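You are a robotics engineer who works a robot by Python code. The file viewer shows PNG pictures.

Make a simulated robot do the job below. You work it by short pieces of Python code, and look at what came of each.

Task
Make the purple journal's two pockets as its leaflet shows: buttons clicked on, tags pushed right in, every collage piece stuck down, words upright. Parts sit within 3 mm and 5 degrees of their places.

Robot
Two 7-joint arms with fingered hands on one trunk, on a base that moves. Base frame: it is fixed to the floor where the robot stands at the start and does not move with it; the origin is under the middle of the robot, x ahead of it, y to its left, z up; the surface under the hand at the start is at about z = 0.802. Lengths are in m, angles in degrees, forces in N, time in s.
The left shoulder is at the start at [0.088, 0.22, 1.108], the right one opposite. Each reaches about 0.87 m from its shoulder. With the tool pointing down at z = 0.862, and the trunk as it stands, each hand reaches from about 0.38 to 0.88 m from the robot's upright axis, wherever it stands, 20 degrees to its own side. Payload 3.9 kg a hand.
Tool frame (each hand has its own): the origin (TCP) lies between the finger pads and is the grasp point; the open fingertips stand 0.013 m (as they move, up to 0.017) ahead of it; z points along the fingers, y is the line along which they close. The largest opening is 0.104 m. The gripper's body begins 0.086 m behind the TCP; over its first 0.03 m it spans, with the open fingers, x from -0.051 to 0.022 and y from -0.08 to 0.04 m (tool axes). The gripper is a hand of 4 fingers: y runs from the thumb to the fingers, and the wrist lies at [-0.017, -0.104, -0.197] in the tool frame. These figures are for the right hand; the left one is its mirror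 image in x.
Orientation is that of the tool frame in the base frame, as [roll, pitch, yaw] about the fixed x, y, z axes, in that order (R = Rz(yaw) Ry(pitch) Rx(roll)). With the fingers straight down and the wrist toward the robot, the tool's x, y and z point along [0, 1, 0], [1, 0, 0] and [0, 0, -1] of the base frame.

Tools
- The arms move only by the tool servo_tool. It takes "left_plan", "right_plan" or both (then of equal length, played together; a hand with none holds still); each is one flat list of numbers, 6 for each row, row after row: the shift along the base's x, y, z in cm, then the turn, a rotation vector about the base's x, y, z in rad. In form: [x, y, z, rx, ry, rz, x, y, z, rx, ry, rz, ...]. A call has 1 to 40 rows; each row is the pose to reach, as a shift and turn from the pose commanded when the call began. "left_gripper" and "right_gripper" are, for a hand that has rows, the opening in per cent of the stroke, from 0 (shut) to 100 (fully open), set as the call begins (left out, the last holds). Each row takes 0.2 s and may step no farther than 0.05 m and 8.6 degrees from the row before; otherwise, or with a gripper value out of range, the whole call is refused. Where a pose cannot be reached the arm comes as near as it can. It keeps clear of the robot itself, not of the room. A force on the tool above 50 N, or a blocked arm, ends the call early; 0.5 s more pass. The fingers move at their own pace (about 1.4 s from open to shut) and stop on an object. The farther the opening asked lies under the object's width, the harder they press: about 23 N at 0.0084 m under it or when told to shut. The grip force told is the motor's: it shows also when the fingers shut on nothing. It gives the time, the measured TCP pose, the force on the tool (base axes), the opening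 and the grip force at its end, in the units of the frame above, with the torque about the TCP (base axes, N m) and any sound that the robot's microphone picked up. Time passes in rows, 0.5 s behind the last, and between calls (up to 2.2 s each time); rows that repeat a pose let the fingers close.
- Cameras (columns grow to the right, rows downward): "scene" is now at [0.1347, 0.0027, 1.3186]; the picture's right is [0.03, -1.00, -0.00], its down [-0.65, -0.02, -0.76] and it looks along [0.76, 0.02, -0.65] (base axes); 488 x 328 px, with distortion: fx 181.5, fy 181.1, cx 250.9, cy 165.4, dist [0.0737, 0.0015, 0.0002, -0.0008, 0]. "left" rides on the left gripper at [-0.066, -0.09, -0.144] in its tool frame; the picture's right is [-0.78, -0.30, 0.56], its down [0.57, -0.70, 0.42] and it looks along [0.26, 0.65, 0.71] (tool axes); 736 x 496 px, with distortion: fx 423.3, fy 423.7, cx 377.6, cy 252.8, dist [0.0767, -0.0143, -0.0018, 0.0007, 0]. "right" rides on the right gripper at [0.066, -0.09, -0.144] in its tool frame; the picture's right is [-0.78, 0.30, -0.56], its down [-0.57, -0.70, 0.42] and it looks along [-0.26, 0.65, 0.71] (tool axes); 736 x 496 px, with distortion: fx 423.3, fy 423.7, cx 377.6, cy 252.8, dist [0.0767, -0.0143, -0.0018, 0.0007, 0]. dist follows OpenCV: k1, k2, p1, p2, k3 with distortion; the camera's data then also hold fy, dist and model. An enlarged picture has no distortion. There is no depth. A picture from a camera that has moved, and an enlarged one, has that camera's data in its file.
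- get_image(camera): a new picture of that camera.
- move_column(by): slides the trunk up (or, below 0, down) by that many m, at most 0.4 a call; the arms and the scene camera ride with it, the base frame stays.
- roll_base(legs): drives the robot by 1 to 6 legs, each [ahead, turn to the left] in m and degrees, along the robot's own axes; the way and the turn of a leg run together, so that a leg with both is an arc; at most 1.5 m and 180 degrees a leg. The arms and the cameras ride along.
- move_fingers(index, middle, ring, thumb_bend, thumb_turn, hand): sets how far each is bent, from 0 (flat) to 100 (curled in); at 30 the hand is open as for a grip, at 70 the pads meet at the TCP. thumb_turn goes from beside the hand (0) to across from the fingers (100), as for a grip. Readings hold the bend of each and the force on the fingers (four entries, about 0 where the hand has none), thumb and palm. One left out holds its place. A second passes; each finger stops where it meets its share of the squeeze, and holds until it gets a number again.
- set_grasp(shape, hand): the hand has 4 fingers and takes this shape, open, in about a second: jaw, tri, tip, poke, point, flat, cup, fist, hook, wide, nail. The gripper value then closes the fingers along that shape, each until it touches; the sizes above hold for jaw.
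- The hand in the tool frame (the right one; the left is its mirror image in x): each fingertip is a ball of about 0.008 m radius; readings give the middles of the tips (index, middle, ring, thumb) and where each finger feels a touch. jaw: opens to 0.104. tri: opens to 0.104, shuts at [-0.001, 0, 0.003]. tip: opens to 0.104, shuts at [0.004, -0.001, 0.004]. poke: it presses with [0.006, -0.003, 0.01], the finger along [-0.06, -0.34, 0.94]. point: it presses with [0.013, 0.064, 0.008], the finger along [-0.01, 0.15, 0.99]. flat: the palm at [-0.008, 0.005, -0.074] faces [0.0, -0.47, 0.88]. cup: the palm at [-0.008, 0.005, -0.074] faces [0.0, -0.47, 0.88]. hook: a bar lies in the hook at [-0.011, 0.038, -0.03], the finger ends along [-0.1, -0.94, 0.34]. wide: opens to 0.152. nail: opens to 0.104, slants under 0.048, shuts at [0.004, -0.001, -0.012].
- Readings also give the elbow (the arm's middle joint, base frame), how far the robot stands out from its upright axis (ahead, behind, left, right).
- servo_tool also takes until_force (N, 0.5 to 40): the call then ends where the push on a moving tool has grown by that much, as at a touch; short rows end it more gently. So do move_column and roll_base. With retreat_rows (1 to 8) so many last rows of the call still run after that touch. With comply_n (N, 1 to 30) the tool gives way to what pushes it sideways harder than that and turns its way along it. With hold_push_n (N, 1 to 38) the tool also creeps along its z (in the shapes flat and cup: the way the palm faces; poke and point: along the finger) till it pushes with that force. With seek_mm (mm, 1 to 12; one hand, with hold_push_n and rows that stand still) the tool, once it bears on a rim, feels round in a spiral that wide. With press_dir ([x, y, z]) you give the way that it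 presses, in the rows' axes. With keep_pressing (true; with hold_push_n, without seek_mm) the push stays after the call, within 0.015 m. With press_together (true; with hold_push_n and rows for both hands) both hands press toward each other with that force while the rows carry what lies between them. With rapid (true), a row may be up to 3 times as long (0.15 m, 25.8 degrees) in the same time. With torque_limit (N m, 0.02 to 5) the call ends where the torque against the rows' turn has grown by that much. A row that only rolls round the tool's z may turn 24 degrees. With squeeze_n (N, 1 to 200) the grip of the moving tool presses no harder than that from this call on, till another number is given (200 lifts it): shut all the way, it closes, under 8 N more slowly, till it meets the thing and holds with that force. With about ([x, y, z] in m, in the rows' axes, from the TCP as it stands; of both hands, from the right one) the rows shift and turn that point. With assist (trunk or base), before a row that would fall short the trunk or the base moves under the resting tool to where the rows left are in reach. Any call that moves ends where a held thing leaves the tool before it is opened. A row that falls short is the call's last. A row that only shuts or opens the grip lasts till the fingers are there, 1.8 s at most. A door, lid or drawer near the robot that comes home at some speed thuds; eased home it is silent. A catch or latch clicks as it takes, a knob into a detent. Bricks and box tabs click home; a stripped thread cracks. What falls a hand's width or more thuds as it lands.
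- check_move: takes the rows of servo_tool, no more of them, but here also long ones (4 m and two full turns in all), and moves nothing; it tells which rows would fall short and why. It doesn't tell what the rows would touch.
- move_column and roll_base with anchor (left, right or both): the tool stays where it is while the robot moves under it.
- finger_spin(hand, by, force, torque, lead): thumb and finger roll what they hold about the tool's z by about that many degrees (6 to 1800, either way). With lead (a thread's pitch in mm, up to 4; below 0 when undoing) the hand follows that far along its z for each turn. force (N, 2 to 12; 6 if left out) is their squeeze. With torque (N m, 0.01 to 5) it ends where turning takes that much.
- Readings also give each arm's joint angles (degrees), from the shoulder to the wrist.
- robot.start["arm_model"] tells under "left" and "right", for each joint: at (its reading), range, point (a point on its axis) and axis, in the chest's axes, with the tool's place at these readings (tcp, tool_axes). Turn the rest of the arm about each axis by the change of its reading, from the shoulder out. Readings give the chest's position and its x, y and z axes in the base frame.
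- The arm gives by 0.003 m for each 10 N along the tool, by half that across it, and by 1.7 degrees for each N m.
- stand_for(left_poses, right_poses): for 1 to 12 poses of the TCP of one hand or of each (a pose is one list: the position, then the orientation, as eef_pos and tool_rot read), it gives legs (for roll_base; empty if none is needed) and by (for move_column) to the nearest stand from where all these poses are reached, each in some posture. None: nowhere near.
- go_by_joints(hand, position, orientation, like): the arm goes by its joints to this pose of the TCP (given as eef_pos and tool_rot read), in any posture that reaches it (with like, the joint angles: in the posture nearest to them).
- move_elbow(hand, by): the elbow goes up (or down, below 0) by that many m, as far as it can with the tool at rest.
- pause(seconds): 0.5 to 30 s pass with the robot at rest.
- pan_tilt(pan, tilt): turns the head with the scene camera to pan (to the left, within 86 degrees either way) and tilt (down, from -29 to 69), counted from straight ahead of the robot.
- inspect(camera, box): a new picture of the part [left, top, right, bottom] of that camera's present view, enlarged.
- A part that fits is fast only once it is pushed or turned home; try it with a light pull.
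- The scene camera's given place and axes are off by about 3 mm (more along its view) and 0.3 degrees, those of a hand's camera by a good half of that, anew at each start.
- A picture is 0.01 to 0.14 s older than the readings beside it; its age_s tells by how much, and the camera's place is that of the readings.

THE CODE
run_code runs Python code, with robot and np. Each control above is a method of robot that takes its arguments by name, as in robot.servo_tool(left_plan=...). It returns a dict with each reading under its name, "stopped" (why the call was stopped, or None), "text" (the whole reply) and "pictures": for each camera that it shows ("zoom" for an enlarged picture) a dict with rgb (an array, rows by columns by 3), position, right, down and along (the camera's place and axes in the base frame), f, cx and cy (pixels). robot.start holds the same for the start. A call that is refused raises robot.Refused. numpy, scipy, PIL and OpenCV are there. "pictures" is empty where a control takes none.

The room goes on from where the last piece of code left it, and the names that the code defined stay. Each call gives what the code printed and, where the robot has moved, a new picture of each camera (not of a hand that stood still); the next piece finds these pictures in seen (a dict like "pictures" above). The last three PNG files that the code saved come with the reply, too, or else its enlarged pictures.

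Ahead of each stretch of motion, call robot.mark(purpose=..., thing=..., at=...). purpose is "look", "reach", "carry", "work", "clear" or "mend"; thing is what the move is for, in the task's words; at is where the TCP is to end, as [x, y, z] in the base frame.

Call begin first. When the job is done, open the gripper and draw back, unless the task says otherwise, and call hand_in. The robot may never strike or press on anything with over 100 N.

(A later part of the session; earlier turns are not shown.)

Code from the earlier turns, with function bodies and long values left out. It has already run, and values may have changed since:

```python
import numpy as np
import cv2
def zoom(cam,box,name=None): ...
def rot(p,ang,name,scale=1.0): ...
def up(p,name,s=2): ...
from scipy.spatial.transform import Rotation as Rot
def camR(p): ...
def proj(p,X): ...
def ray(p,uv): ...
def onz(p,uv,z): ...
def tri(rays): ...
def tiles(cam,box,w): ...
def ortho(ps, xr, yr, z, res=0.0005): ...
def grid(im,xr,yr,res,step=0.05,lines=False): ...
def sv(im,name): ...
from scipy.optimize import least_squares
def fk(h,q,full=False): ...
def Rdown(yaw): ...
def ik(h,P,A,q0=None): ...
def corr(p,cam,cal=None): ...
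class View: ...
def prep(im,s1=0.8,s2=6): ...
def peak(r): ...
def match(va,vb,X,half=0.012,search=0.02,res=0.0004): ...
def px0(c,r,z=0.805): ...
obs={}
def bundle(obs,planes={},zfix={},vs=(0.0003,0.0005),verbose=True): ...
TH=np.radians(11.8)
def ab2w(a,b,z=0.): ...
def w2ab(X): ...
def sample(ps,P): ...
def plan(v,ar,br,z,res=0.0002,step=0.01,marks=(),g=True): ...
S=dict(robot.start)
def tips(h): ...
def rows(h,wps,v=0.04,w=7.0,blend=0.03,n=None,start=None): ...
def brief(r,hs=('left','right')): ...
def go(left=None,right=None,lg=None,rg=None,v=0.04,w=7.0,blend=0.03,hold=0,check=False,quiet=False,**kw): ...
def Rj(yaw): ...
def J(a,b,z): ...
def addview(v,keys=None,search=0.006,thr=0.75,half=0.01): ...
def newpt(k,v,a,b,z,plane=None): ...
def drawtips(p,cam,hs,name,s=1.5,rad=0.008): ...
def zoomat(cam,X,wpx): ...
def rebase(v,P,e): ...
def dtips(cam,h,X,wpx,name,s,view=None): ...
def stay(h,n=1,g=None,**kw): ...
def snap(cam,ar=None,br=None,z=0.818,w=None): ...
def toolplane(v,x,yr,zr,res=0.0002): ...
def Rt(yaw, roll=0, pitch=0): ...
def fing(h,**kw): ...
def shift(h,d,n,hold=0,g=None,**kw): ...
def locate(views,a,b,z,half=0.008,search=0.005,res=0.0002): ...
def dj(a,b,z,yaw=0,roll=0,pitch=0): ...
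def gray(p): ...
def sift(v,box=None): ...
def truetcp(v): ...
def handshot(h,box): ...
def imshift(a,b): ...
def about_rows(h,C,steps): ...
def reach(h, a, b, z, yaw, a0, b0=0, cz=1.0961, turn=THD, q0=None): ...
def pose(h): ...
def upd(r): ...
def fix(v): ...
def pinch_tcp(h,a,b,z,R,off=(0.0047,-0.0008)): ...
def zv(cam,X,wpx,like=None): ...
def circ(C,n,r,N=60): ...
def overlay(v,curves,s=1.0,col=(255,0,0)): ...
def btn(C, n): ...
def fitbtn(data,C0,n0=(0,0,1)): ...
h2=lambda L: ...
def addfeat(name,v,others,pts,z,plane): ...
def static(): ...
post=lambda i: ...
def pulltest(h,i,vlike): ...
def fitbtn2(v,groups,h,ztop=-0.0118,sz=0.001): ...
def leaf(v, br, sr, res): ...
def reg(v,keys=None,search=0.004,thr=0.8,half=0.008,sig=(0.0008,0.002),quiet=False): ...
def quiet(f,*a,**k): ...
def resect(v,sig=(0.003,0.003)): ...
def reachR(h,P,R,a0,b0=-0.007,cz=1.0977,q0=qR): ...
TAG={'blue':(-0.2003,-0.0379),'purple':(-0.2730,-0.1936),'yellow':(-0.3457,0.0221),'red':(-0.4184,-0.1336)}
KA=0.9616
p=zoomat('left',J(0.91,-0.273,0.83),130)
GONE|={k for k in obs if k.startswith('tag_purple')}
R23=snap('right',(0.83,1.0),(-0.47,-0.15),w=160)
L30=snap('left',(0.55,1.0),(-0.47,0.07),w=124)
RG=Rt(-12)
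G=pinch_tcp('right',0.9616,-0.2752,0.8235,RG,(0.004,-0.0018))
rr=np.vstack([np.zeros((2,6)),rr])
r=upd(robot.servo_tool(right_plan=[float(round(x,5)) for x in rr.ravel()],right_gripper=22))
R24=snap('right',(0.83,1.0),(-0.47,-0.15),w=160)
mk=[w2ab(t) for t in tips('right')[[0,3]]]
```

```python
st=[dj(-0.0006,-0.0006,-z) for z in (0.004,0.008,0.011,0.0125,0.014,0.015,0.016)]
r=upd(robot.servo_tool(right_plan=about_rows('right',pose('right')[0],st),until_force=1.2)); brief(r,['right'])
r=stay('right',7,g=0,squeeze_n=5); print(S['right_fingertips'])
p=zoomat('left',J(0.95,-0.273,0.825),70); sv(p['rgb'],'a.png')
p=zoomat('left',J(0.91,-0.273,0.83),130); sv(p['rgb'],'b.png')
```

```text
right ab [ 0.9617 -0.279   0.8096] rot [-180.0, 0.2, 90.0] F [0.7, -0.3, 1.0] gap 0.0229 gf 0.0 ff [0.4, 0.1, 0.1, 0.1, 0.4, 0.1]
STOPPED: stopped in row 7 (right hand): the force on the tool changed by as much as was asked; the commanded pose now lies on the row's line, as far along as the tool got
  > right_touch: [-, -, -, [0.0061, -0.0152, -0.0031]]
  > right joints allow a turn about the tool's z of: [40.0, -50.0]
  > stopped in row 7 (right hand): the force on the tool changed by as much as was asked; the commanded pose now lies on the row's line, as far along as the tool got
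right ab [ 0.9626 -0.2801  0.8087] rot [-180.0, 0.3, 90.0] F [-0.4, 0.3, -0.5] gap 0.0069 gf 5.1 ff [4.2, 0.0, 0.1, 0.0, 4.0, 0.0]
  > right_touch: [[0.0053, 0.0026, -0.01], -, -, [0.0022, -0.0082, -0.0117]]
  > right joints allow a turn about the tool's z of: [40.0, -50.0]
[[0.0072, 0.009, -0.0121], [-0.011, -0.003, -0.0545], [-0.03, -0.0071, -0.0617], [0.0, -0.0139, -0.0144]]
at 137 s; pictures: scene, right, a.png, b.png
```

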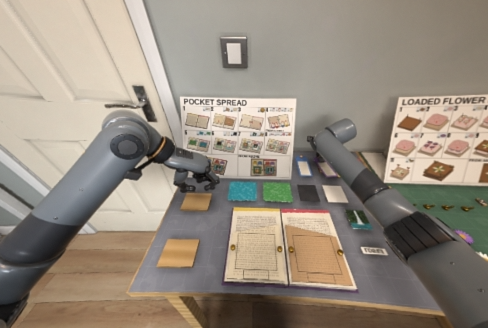

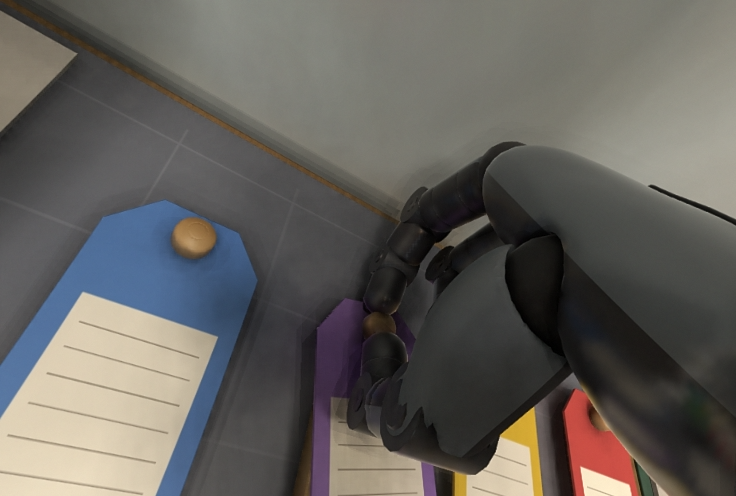

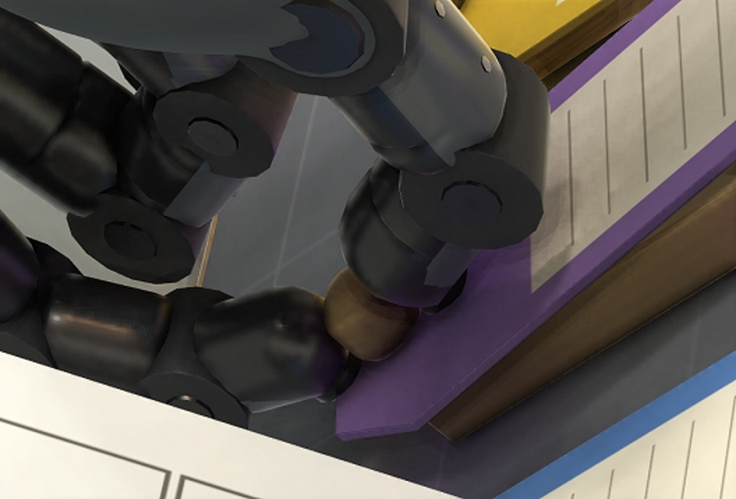

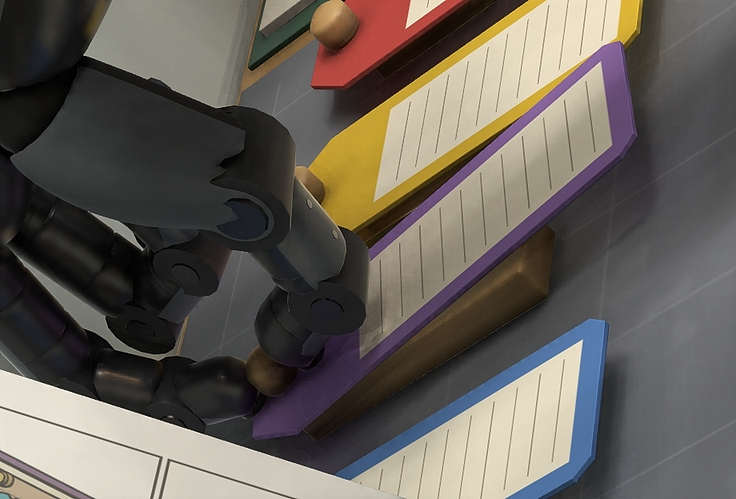

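```python
robot.mark(purpose='carry',thing='purple tag',at=[float(x) for x in J(0.742,-0.196,0.815)])
r=shift('right',[0,0,0.024],4,hold=1); print(S['right_fingertips'])
p=zoomat('left',J(0.91,-0.273,0.84),130); sv(p['rgb'],'b.png')
```

```text
right ab [ 0.9641 -0.2794  0.8343] rot [-180.0, 0.2, 90.0] F [-0.8, 0.4, 0.1] gap 0.0068 gf 5.1 ff [4.3, 0.0, 0.0, 0.0, 4.2, 0.0]
  > right_touch: [[0.0051, 0.0029, -0.0101], -, -, [0.0021, -0.0085, -0.0113]]
  > right joints allow a turn about the tool's z of: [50.0, -50.0]
[[0.0072, 0.009, -0.0121], [-0.0118, -0.003, -0.0547], [-0.0297, -0.0062, -0.062], [0.0, -0.0139, -0.0144]]
at 138 s; pictures: scene, right, b.png
```

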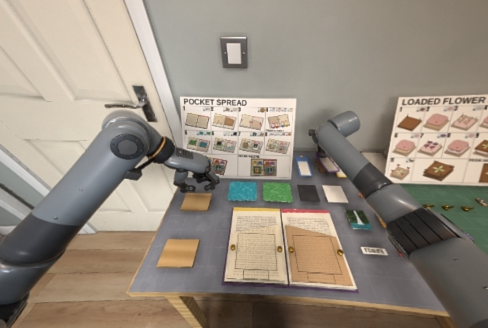

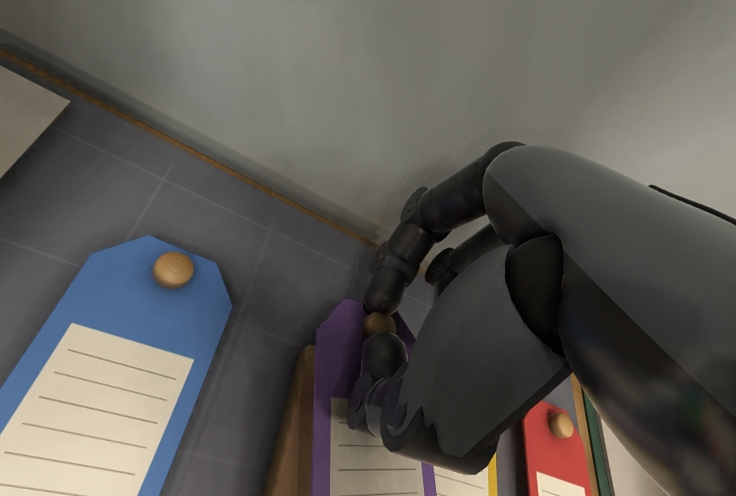

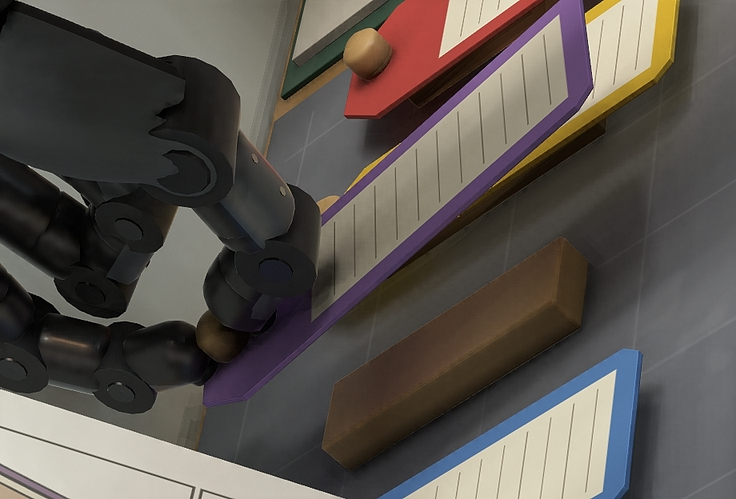

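```python
def rectsegs(u0,u1,v0,v1):
    c=[(u0,v0),(u1,v0),(u1,v1),(u0,v1)]; return [(c[i],c[(i+1)%4]) for i in range(4)]   # CCW
def edgepts(segs,step=0.003,margin=0.0015):
    Pp=[];Nn=[]
    for p,q in segs:
        p=np.array(p);q=np.array(q);L=np.linalg.norm(q-p);t=(q-p)/L
        for s in np.arange(margin,L-margin+1e-9,step): Pp.append(p+t*s);Nn.append([t[1],-t[0]])
    return np.array(Pp),np.array(Nn)
def fitplanar(views,segs,O,A,score,ws=(0.005,0.003,0.0015,0.001),prior=(0.01,0.3),free=(1,1,1,1,1,1),thr=25,step=0.003,quiet_=False):
    """O origin, A 3x3 (cols u,v,n) in world. score(rgb)->high inside"""
    Pp,Nn=edgepts(segs,step); O0,A0=O.copy(),A.copy(); x=np.zeros(6); free=np.array(free,bool)
    def ps(x): return O0+x[:3],Rot.from_rotvec(x[3:]).as_matrix()@A0
    for w in ws:
        O,A=ps(x); data=[]
        for v in views:
            s=np.arange(-w-0.0006,w+0.0006,0.00008)
            Q=Pp[:,None,:]+Nn[:,None,:]*s[None,:,None]; W=O+Q[...,0:1]*A[:,0]+Q[...,1:2]*A[:,1]
            im=sample(v.ps,W).astype(np.float32); ok=(im.sum(2)>0).all(1); g=score(im).astype(np.float32)
            k=6; cs=np.cumsum(np.c_[np.zeros(len(g)),g],1); d=(cs[:,k:-k]-cs[:,:-2*k]-(cs[:,2*k:]-cs[:,k:-k]))/k
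            j=d.argmax(1); mx=d.max(1); ok&=(mx>thr)&(j>0)&(j<d.shape[1]-1)
            for i in np.where(ok)[0]:
                ss=(s[j[i]+k-1]+s[j[i]+k])/2; q=Pp[i]+Nn[i]*ss; X=O+q[0]*A[:,0]+q[1]*A[:,1]; o=v.pos; dd=X-o
                data.append((o,dd/np.linalg.norm(dd),Pp[i],Nn[i],views.index(v)))
        if len(data)<6: print('too few edges'); return O,A
        oo,dd,pp,nn,vi=[np.array([d[i] for d in data]) for i in range(5)]
        def res(x):
            O,A=ps(x); t=((O-oo)@A[:,2])/(dd@A[:,2]); X=oo+dd*t[:,None]-O; return ((X@A[:,:2]-pp)*nn).sum(1)
        def f(y):
            xx=x.copy(); xx[free]=y; return np.r_[res(xx)/max(0.00015,w/8),xx[:3]/prior[0],xx[3:]/prior[1]]
        sol=least_squares(f,x[free],loss='cauchy',x_scale=np.array([1e-3]*3+[0.02]*3)[free]); x[free]=sol.x
    e=np.abs(res(x))*1000; O,A=ps(x)
    if not quiet_: print('edges',[(int((vi==i).sum()),round(float(np.median(e[vi==i])),2)) for i in range(len(views)) if (vi==i).any()],descr(O,A))
    return O,A
AJ=Rot.from_euler('z',TH).as_matrix()
def descr(O,A):
    y,p,r_=Rot.from_matrix(AJ.T@A).as_euler('ZYX',degrees=True); return 'at %s yaw %.2f pitch %.2f roll %.2f'%(np.round(w2ab(O),4),y,p,r_)
def Aypr(y=0,p=0,r=0): return AJ@Rot.from_euler('ZYX',[y,p,r],degrees=True).as_matrix()
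def drawsegs(v,segs,O,A,ar=None,br=None,res=0.00025):
    # view rectified into the object's own plane
    U,V=np.meshgrid(ar[1]-np.arange(int((ar[1]-ar[0])/res))*res,br[1]-np.arange(int((br[1]-br[0])/res))*res,indexing='ij')
    im=sample(v.ps,O+U[...,None]*A[:,0]+V[...,None]*A[:,1])
    for p,q in segs: cv2.line(im,(int(round((br[1]-p[1])/res)),int(round((ar[1]-p[0])/res))),(int(round((br[1]-q[1])/res)),int(round((ar[1]-q[0])/res))),(255,0,0),1)
    return im
FIELD=rectsegs(-0.1112,-0.0268,-0.019,0.019)
TAGOUT=[(-0.118,-0.021),(-0.113,-0.025),(-0.003,-0.025),(0.012,-0.013),(0.012,0.013),(-0.003,0.025),(-0.113,0.025),(-0.118,0.021)]
TAGSEG=[(TAGOUT[i],TAGOUT[(i+1)%8]) for i in range(8)]
cream=lambda im:255*(im.min(2)+8)/(im.max(2)+8)*np.clip(im.max(2)/60,0,1)*(im[...,0]>=im[...,2])
R25=snap('right',(0.83,1.0),(-0.47,-0.15),z=0.83,w=160); reg(R25,search=0.005,sig=(0.002,0.002)); fix(R25)
L31=snap('left',(0.55,1.0),(-0.40,0.07),z=0.83,w=124); reg(L31,search=0.005,sig=(0.003,0.003))
P,R=pose('right'); O=P+R@[0.0035,-0.0028,-0.004]
Ot,At=fitplanar([R25,L31],FIELD,O,Aypr(6,4,0),cream,ws=(0.008,0.005,0.003,0.0015,0.001))
sv(np.hstack([drawsegs(v,FIELD+TAGSEG,Ot,At,(-0.13,0.025),(-0.04,0.04)) for v in (R25,L31)]),'a.png')
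```

```text
right n 2 extra [ 1.6   1.31 -1.54] [-0.02  0.01  0.  ] median mm 0.05 outl []
right true [ 0.9624 -0.2807  0.8357] minus reading [-1.8 -1.3  1.4]
left n 17 extra [-2.08 -2.39  1.24] [ 0.03  0.13 -0.04] median mm 0.16 outl [('green4', 0.6)]
edges [(21, 0.04), (76, 0.05)] at [ 0.9601 -0.2769  0.8376] yaw 11.61 pitch 1.37 roll 0.02
at 138 s; pictures: a.png
```

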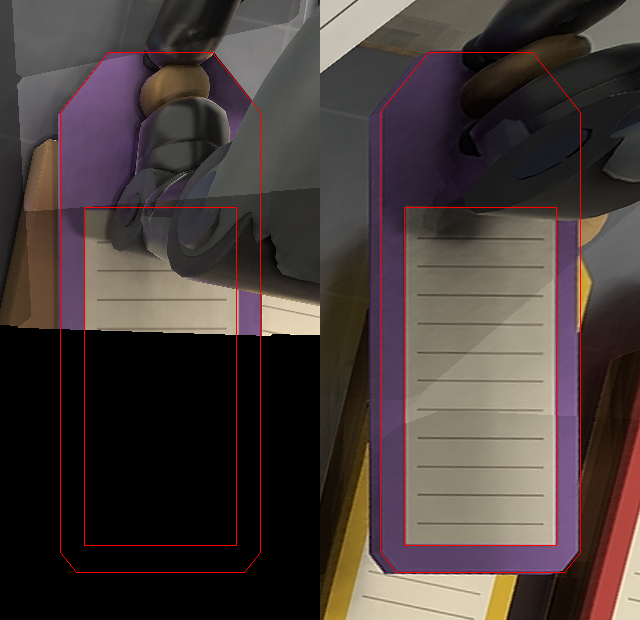

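```python
def inhand(h,O,A):
    P,R=pose(h); return R.T@(O-P),R.T@A
def tcp_for(rel,O,A):
    R=A@rel[1].T; return O-R@rel[0],R
def objpose(h,rel):
    P,R=pose(h); return P+R@rel[0],R@rel[1]
rel=inhand('right',Ot,At); print(np.round(rel[0],4))
bT=TAG['purple'][1]
Pt,Rt_=tcp_for(rel,J(0.736,bT,0.8265),Aypr(0,-1.5,0))
P,R=pose('right')
r=go(right=[(P+J(-0.02,0,0.008),None),(Pt+J(0.03,0,0.016),Rt_),(Pt,Rt_)],v=0.03,blend=0.02,hold=1); print(S['right_joint angles'])
def tagview(name='a.png',ws=(0.005,0.003,0.0015,0.001),useL=True,segs=None,scene=False):
    global rel,Rv,Lv
    Rv=snap('right',(0.5,0.85),(-0.3,0.1),z=0.82,w=160); reg(Rv,search=0.007,sig=(0.003,0.003)); fix(Rv)
    vs=[Rv]
    if useL: Lv=snap('left',(0.5,0.85),(-0.3,0.07),z=0.82,w=124); reg(Lv,search=0.005,sig=(0.003,0.003)); vs.append(Lv)
    O,A=objpose('right',rel); print('expected',descr(O,A))
    O,A=fitplanar(vs,segs or FIELD,O,A,cream,ws=ws,prior=(0.003,0.05)); rel=inhand('right',O,A)
    print('foot',np.round(w2ab(O+A@[-0.118,0,0]),4),'rel',np.round(rel[0],4))
    sv(np.hstack([drawsegs(v,FIELD+TAGSEG,O,A,(-0.15,0.025),(-0.05,0.05)) for v in vs]),name); return O,A
Ot,At=tagview()
```

```text
[ 0.0032 -0.003  -0.0019]
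right ab [ 0.7375 -0.1943  0.8212] rot [177.2, -0.8, 78.4] F [0.1, 0.9, -0.2] gap 0.0068 gf 5.3 ff [4.2, 0.0, 0.1, 0.1, 4.3, 0.1]
  > right_touch: [[0.0043, 0.0025, -0.0101], -, -, [0.0017, -0.0074, -0.0126]]
  > right joints allow a turn about the tool's z of: [30.0, -250.0]
[19.1, 31.3, -31.3, 118.6, 2.3, -96.7, 63.5]
right n 4 extra [ 2.39  0.11 -0.87] [-0.01  0.11  0.08] median mm 0.08 outl []
right true [ 0.7368 -0.1961  0.8232] minus reading [-0.8 -1.8  2. ]
left n 14 extra [-2.65 -2.43  1.62] [ 0.03  0.25 -0.04] median mm 0.14 outl []
expected at [ 0.7353 -0.192   0.825 ] yaw -0.10 pitch -1.66 roll -0.22
edges [(20, 0.12), (70, 0.04)] at [ 0.7349 -0.1916  0.8254] yaw 0.30 pitch -1.98 roll -0.01
foot [ 0.617  -0.1922  0.8213] rel [ 0.0035 -0.0034 -0.0023]
at 141 s; pictures: scene, right, a.png
```

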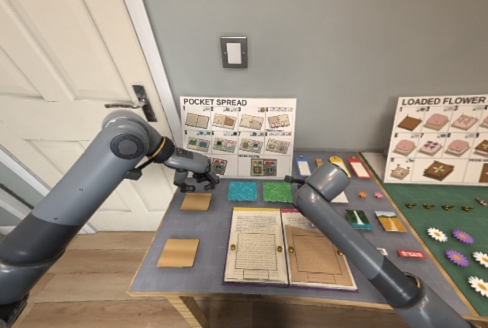

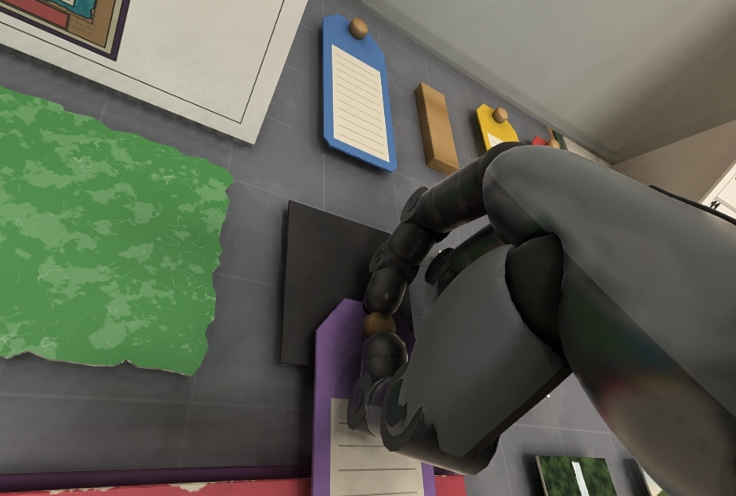

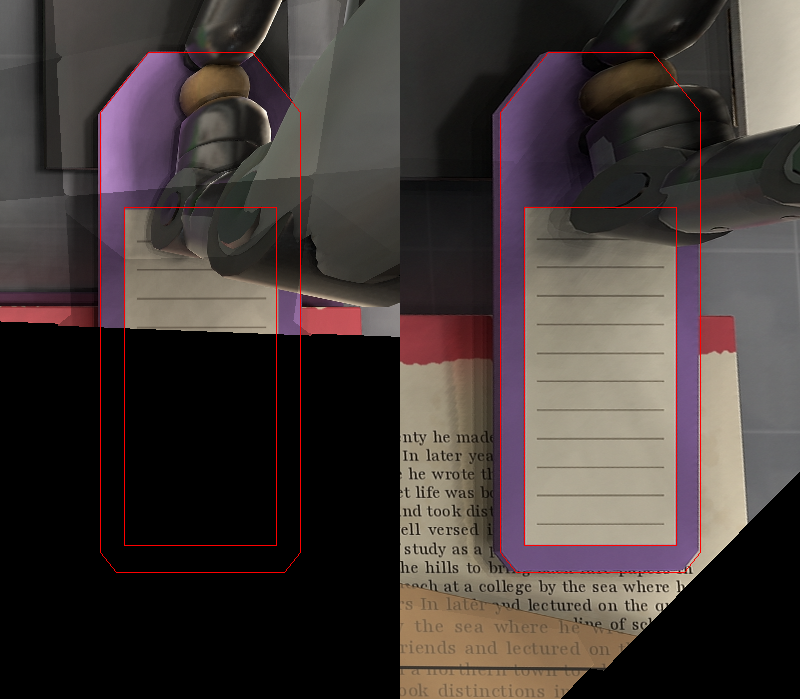

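```python
robot.mark(purpose='work',thing='purple tag',at=[float(x) for x in J(0.651,-0.197,0.816)])
def tagrows(steps):  # steps: (da, db, dz, yaw, roll, pitch) about the knob's foot point
    return about_rows('right',Ot,[dj(*s) for s in steps])
st=[(0,-0.001,-0.0025,-0.2,0,0),(0,-0.0017,-0.0043,-0.3,0,0)]+[(-0.005*i,-0.0017,-0.0043-0.0002*i,-0.3,0,0.08*i) for i in range(1,8)]
r=upd(robot.servo_tool(right_plan=tagrows(st),until_force=3)); brief(r,['right'])
Ot,At=tagview(segs=FIELD)
up(zoomat('left',J(0.61,-0.19,0.82),110),'b.png',1.3)
```

```text
right ab [ 0.7262 -0.1979  0.8181] rot [177.4, -0.7, 77.9] F [-0.3, 0.2, 0.1] gap 0.0068 gf 4.7 ff [4.5, 0.0, 0.1, 0.1, 4.3, 0.0]
STOPPED: stopped in row 6 (right hand): the force on the tool changed by as much as was asked; the commanded pose now lies on the row's line, as far along as the tool got
  > right_touch: [[0.0047, 0.0037, -0.0103], -, -, [0.002, -0.0086, -0.0117]]
  > right joints allow a turn about the tool's z of: [30.0, -260.0]
  > stopped in row 6 (right hand): the force on the tool changed by as much as was asked; the commanded pose now lies on the row's line, as far along as the tool got
right n 5 extra [0.1  0.47 0.22] [-0.03  0.27  0.16] median mm 0.05 outl []
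right true [ 0.7257 -0.1988  0.8182] minus reading [-0.4 -0.9  0.1]
left n 10 extra [-2.14 -3.77  1.11] [-0.4  -0.07 -0.31] median mm 0.14 outl [('green4', 2.9)]
expected at [ 0.724  -0.1942  0.8203] yaw -0.33 pitch -1.82 roll -0.11
edges [(20, 0.19), (72, 0.04)] at [ 0.7274 -0.1937  0.8203] yaw -3.55 pitch -1.59 roll -0.30
foot [ 0.6097 -0.1864  0.817 ] rel [ 0.0053 -0.0004 -0.0021]
at 143 s; pictures: scene, right, a.png, b.png
```

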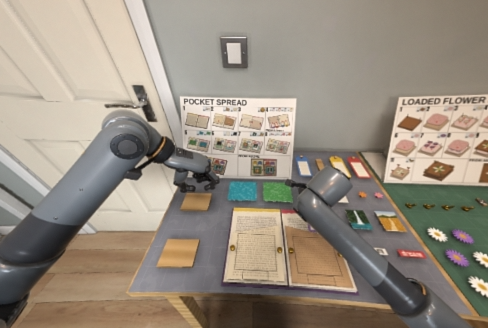

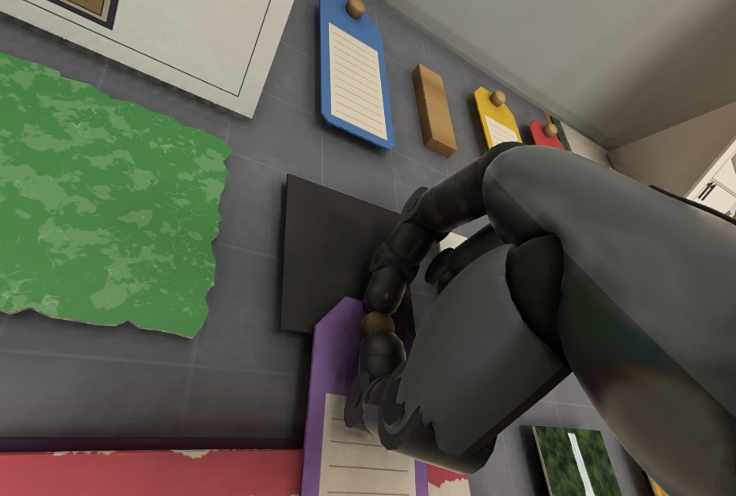

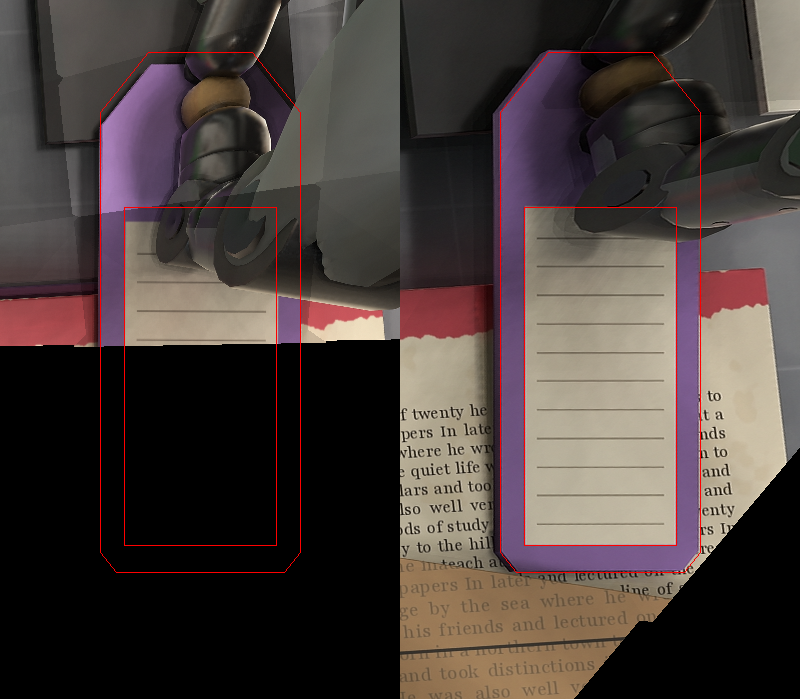

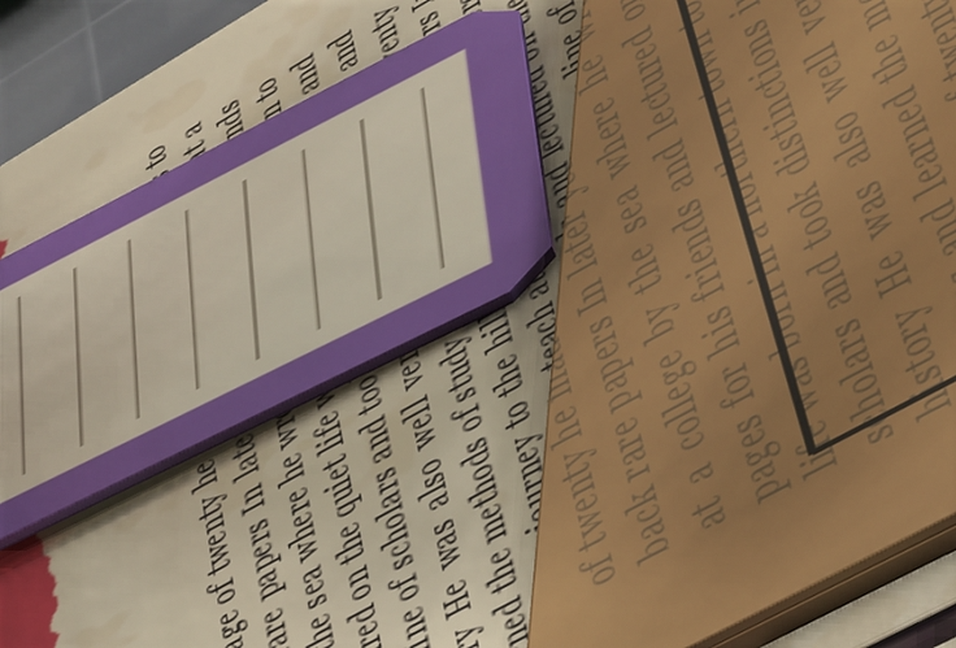

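```python
isj=lambda k:k.startswith(('pg','q','wL'))
Lv.extra=L31.extra.copy(); reg(Lv,[k for k in static() if not isj(k)],search=0.004,sig=(0.003,0.003)); print(np.round(L31.extra[:3]*1000,2),np.round(np.degrees(L31.extra[3:]),2))
def jshift(v,search=0.006,keys=None):
    e=v.extra.copy(); out=[]
    for k in (keys or [k for k in static() if isj(k)]):
        X,o=obs[k]
        best=None
        for u,nn in sorted(o,key=lambda t:np.linalg.norm(t[0].pos-v.pos))[:2]:
            X0=u.at(nn,X[2]); m=match(u,v,X0,0.008,search,0.0003) if not hasattr(u,'jT') else None
            if m and m[2]>0.8 and (best is None or m[2]>best[2]): best=m
        if best: out.append((k,w2ab(X),w2ab(v.at(best[1],X[2]))))
    return out
Lv.extra=L31.extra.copy()
o=jshift(Lv)
for k,a,b in o: print(k,np.round(a[:2],3),np.round((b-a)[:2]*1000,1))
sv(np.hstack([plan(v,(0.55,0.70),(-0.25,-0.08),0.8206,0.00025,0.02) for v in (L31,Lv)]),'a.png')
up(zoomat('left',J(0.606,-0.168,0.819),40),'b.png',1.3)
up(zoomat('scene',J(0.606,-0.18,0.819),60),'c.png',2)
```

```text
left n 2 extra [-0.75 -0.96 -1.38] [0.14 0.01 0.08] median mm 0.02 outl []
[-2.08 -2.39  1.24] [ 0.03  0.13 -0.04]
qR5 [ 0.588 -0.114] [-3.5  0.8]
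wL3 [ 0.492 -0.03 ] [-2.   1.3]
wL4 [ 0.492 -0.054] [-2.2  1.2]
wL7 [ 0.508 -0.005] [-1.7  1. ]
wL8 [ 0.508 -0.03 ] [-2.1  0.8]
wL9 [ 0.508 -0.054] [-2.1  1. ]
wL10 [0.535 0.04 ] [-1.2  0.9]
wL18 [ 0.562 -0.03 ] [-2.   0.5]
wL20 [0.588 0.04 ] [-1.4  0.4]
wL21 [0.588 0.018] [-1.4  0.1]
wL22 [ 0.588 -0.005] [-1.7  0.1]
wL23 [ 0.588 -0.03 ] [-2.   0.1]
wL24 [ 0.588 -0.054] [-2.2  0.1]
at 143 s; pictures: a.png, b.png, c.png
```

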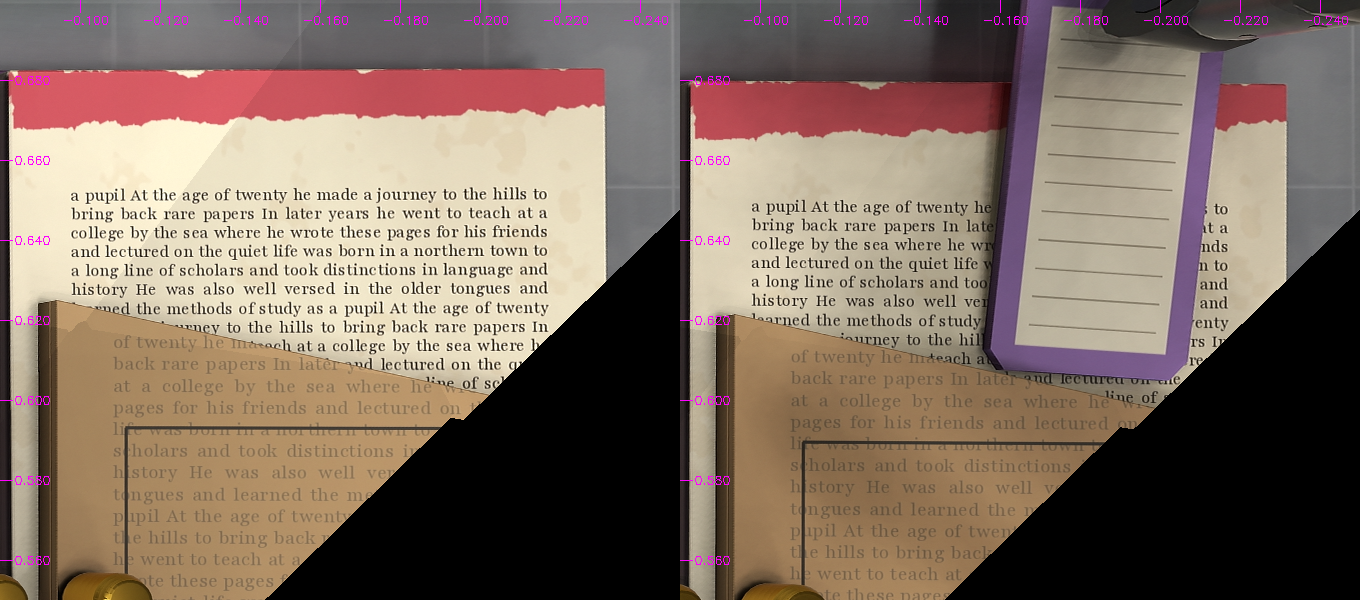

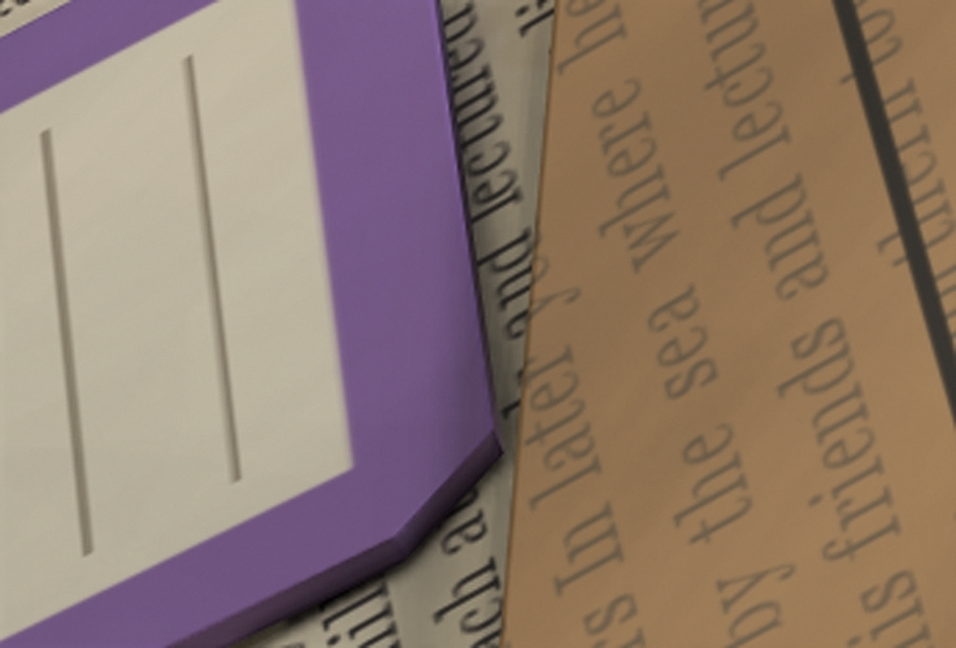

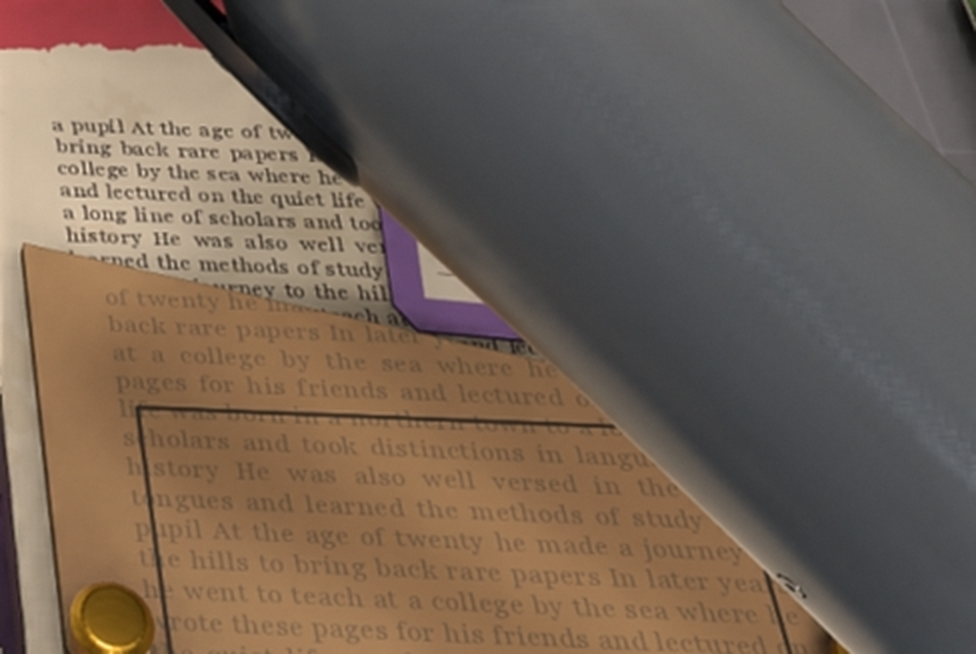

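```python
import inspect as _ins
nonj=[k for k in static() if not isj(k)]
print(nonj)
Lv=snap('left',(0.5,0.85),(-0.3,0.07),z=0.82,w=124)
Lv.extra=L31.extra.copy(); print('L31',np.round(L31.extra[:3]*1000,2),np.round(np.degrees(L31.extra[3:]),2))
reg(Lv,keys=nonj,search=0.005,sig=(0.003,0.003))
Rv=snap('right',(0.5,0.85),(-0.3,0.1),z=0.82,w=160); reg(Rv,keys=nonj,search=0.007,sig=(0.003,0.003))
print([m[2] for m in Rv.ms])
pl=robot.get_image(camera='left')['pictures']['left']; pr=robot.get_image(camera='right')['pictures']['right']; ps_=robot.get_image(camera='scene')['pictures']['scene']
sv(np.vstack([pl['rgb'],pr['rgb']]),'a.png')
sv(plan(Lv,(0.47,0.76),(-0.27,0.09),0.8206,res=0.0003),'b.png')
sv(plan(Rv,(0.47,0.76),(-0.27,0.09),0.8206,res=0.0003),'c.png')
```

```text
['teal1', 'teal2', 'teal3', 'green1', 'green2', 'green3', 'green4', 'blackTR', 'whiteTL', 'whiteTR', 'wf', 'wf2', 'field', 'roam', 'dream', 'orange', 'pink', 'tag_blue0', 'tag_blue1', 'tag_blue2', 'tag_blue3', 'tag_yellow0', 'tag_yellow1', 'tag_yellow2', 'tag_yellow3', 'tag_red0', 'tag_red1', 'tag_red2', 'tag_red3']
L31 [-2.08 -2.39  1.24] [ 0.03  0.13 -0.04]
left n 2 extra [-0.74 -0.96 -1.38] [0.14 0.01 0.08] median mm 0.02 outl []
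right n 5 extra [0.1  0.47 0.22] [-0.03  0.27  0.16] median mm 0.05 outl []
['green2', 'green3', 'wf2', 'tag_blue0', 'tag_blue1']
at 143 s; pictures: a.png, b.png, c.png
```

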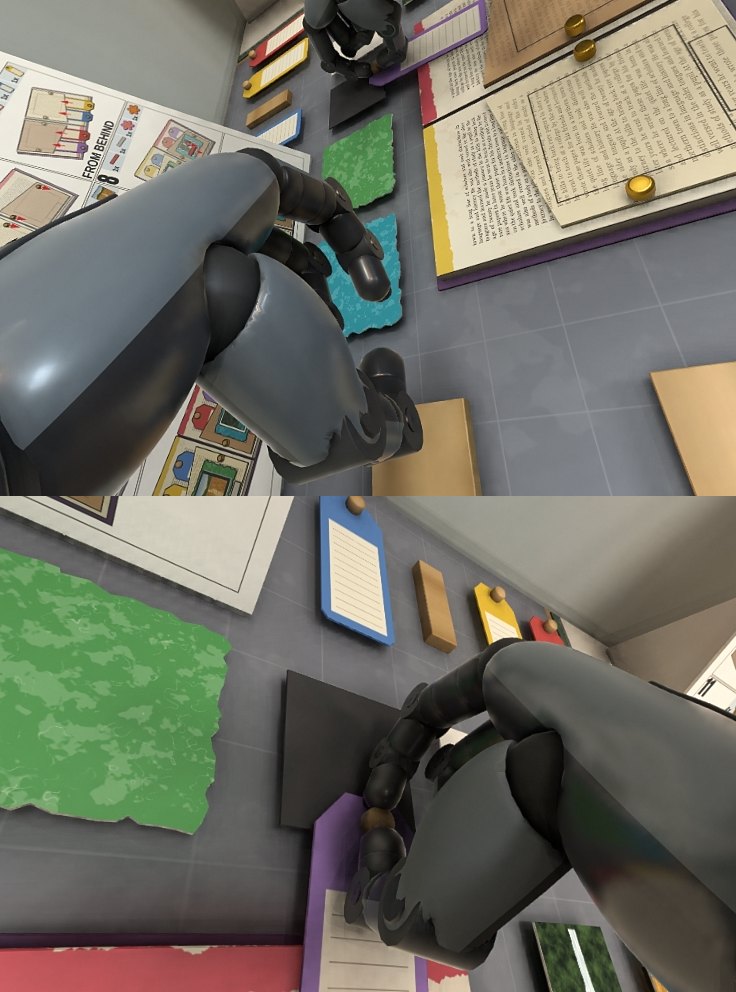

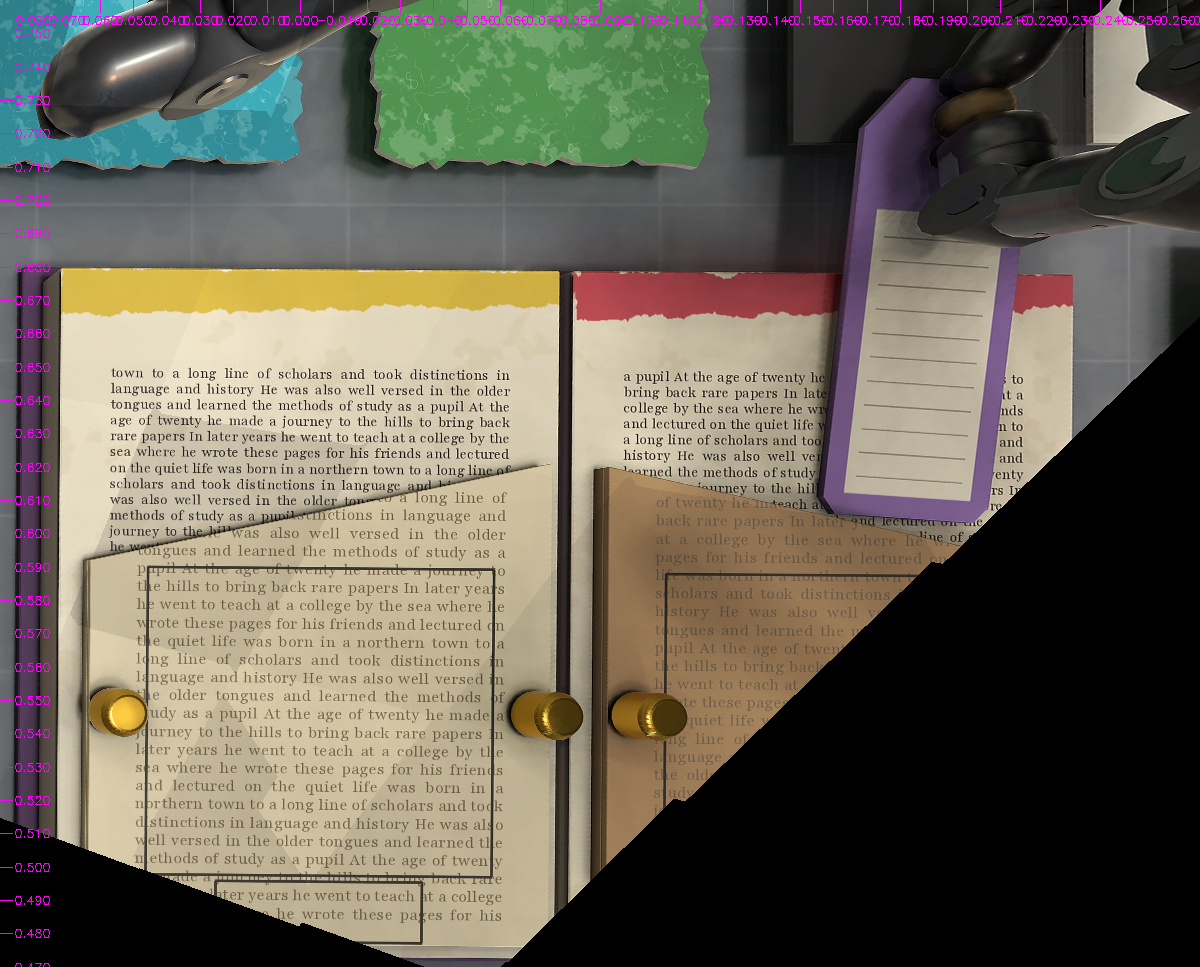

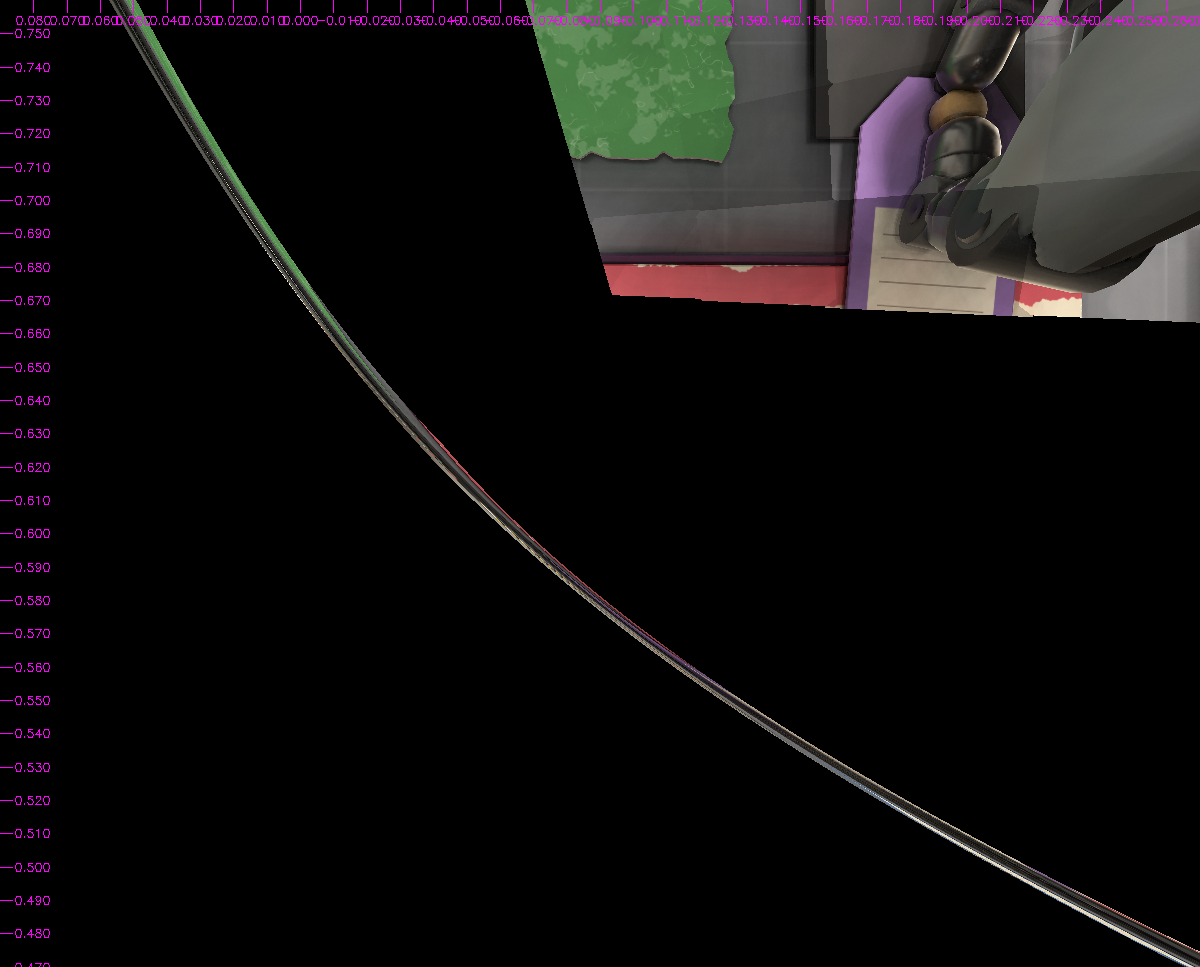

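```python
Lv.extra=L31.extra.copy()
JC=np.array([0.58,-0.085])
JT=np.zeros(3)
def jt(ab,T=None):
    T=JT if T is None else T
    ab=np.array(ab,float); c,s=np.cos(np.radians(T[2])),np.sin(np.radians(T[2])); d=ab[...,:2]-JC
    o=ab.copy(); o[...,0]=JC[0]+T[0]+c*d[...,0]-s*d[...,1]; o[...,1]=JC[1]+T[1]+s*d[...,0]+c*d[...,1]; return o
def JJ(a,b,z): return J(*jt([a,b,z]))
def jinv(ab):
    ab=np.array(ab,float); c,s=np.cos(np.radians(-JT[2])),np.sin(np.radians(-JT[2])); d=ab[:2]-JC-JT[:2]
    o=ab.copy(); o[0]=JC[0]+c*d[0]-s*d[1]; o[1]=JC[1]+s*d[0]+c*d[1]; return o
def fitJ(v,search=0.007):
    out=jshift(v,search); A_=np.array([o[1] for o in out]);B_=np.array([o[2] for o in out])
    s=least_squares(lambda T:((jt(A_,T)-B_)[:,:2]/0.0002).ravel(),JT.copy(),x_scale=[1e-3,1e-3,0.3],loss='cauchy')
    e=np.linalg.norm((jt(A_,s.x)-B_)[:,:2],axis=1)*1000
    print('n',len(out),'JT',np.round(s.x[:2]*1000,2),round(s.x[2],2),'res',np.round(e,2)); return s.x
JT=fitJ(Lv)
# check of non-journal landmarks
for k in nonj:
    X,o=obs[k]
    for u,nn in sorted(o,key=lambda t:np.linalg.norm(t[0].pos-Lv.pos))[:1]:
        m=match(u,Lv,u.at(nn,X[2]),0.008,0.005,0.0003)
        if m and m[2]>0.7: print(k,round(m[2],2),np.round((w2ab(Lv.at(m[1],X[2]))-w2ab(X))*1000,2))
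z1=zoomat('left',J(0.605,-0.168,0.819),70)
z2=zoomat('scene',J(0.62,-0.18,0.819),70)
sv(z1['rgb'],'a.png'); sv(z2['rgb'],'b.png')
```

```text
n 13 JT [-2.56  0.26] -0.61 res [0.95 0.13 0.05 0.06 0.27 0.08 0.2  0.04 0.27 0.08 0.07 0.07 0.07]
green2 0.72 [ 0.68 -0.49  0.  ]
green3 0.79 [ 0.78 -0.74  0.  ]
green4 0.84 [ 0.72 -0.59  0.  ]
tag_yellow3 0.88 [-0.07  2.72  0.  ]
at 143 s; pictures: a.png, b.png
```

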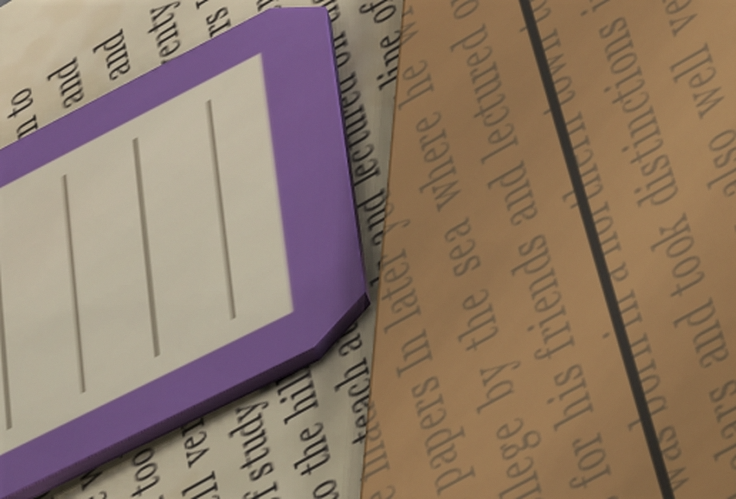

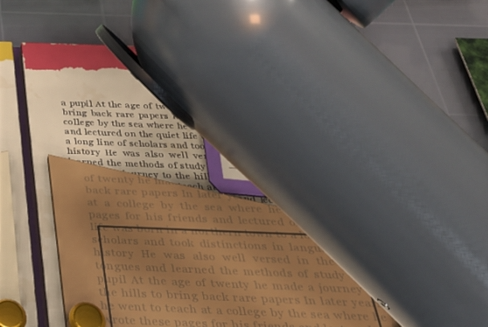

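```python
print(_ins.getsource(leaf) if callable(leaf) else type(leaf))
print('left cam',np.round(w2ab(Lv.pos),3),'right cam',np.round(w2ab(Rv.pos),3))
z1=zoom('left',[0,70,130,170]); sv(np.rot90(z1['rgb'],-1).copy(),'a.png')
Sv=snap('scene',(0.47,0.8),(-0.3,0.1),z=0.82,w=82)
reg(Sv,keys=nonj,search=0.005,sig=(0.003,0.003))
print(fitJ(Sv))
```

```text
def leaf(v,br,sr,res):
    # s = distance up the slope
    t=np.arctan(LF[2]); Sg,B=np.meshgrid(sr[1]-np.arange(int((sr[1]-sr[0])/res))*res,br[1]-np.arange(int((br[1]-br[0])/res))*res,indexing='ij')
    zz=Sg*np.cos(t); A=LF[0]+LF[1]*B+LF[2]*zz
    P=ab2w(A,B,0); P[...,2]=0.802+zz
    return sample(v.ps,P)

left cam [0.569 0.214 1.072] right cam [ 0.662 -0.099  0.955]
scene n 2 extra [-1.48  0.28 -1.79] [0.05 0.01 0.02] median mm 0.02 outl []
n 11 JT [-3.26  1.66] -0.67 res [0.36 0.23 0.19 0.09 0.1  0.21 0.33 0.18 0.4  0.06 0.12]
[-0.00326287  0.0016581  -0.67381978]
at 143 s; pictures: a.png
```

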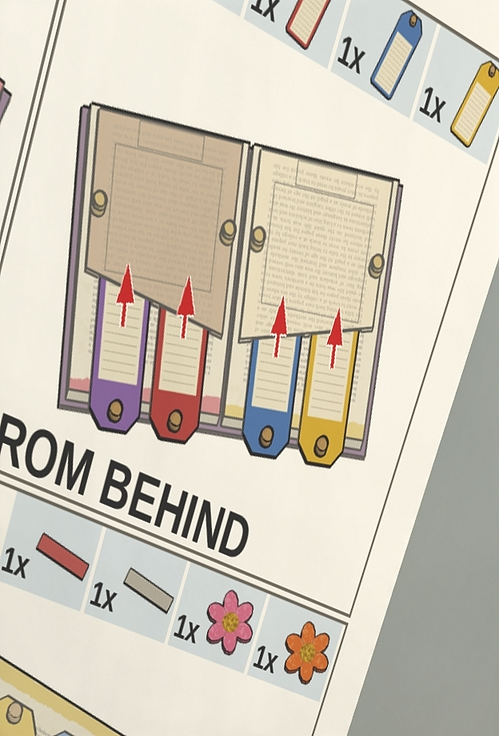

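```python
z1=zoom('left',[30,100,100,147]); sv(np.rot90(z1['rgb'],-1).copy(),'a.png')
z1=zoom('left',[40,122,88,154]); sv(np.rot90(z1['rgb'],-1).copy(),'b.png')
```

```text
at 143 s; pictures: a.png, b.png
```

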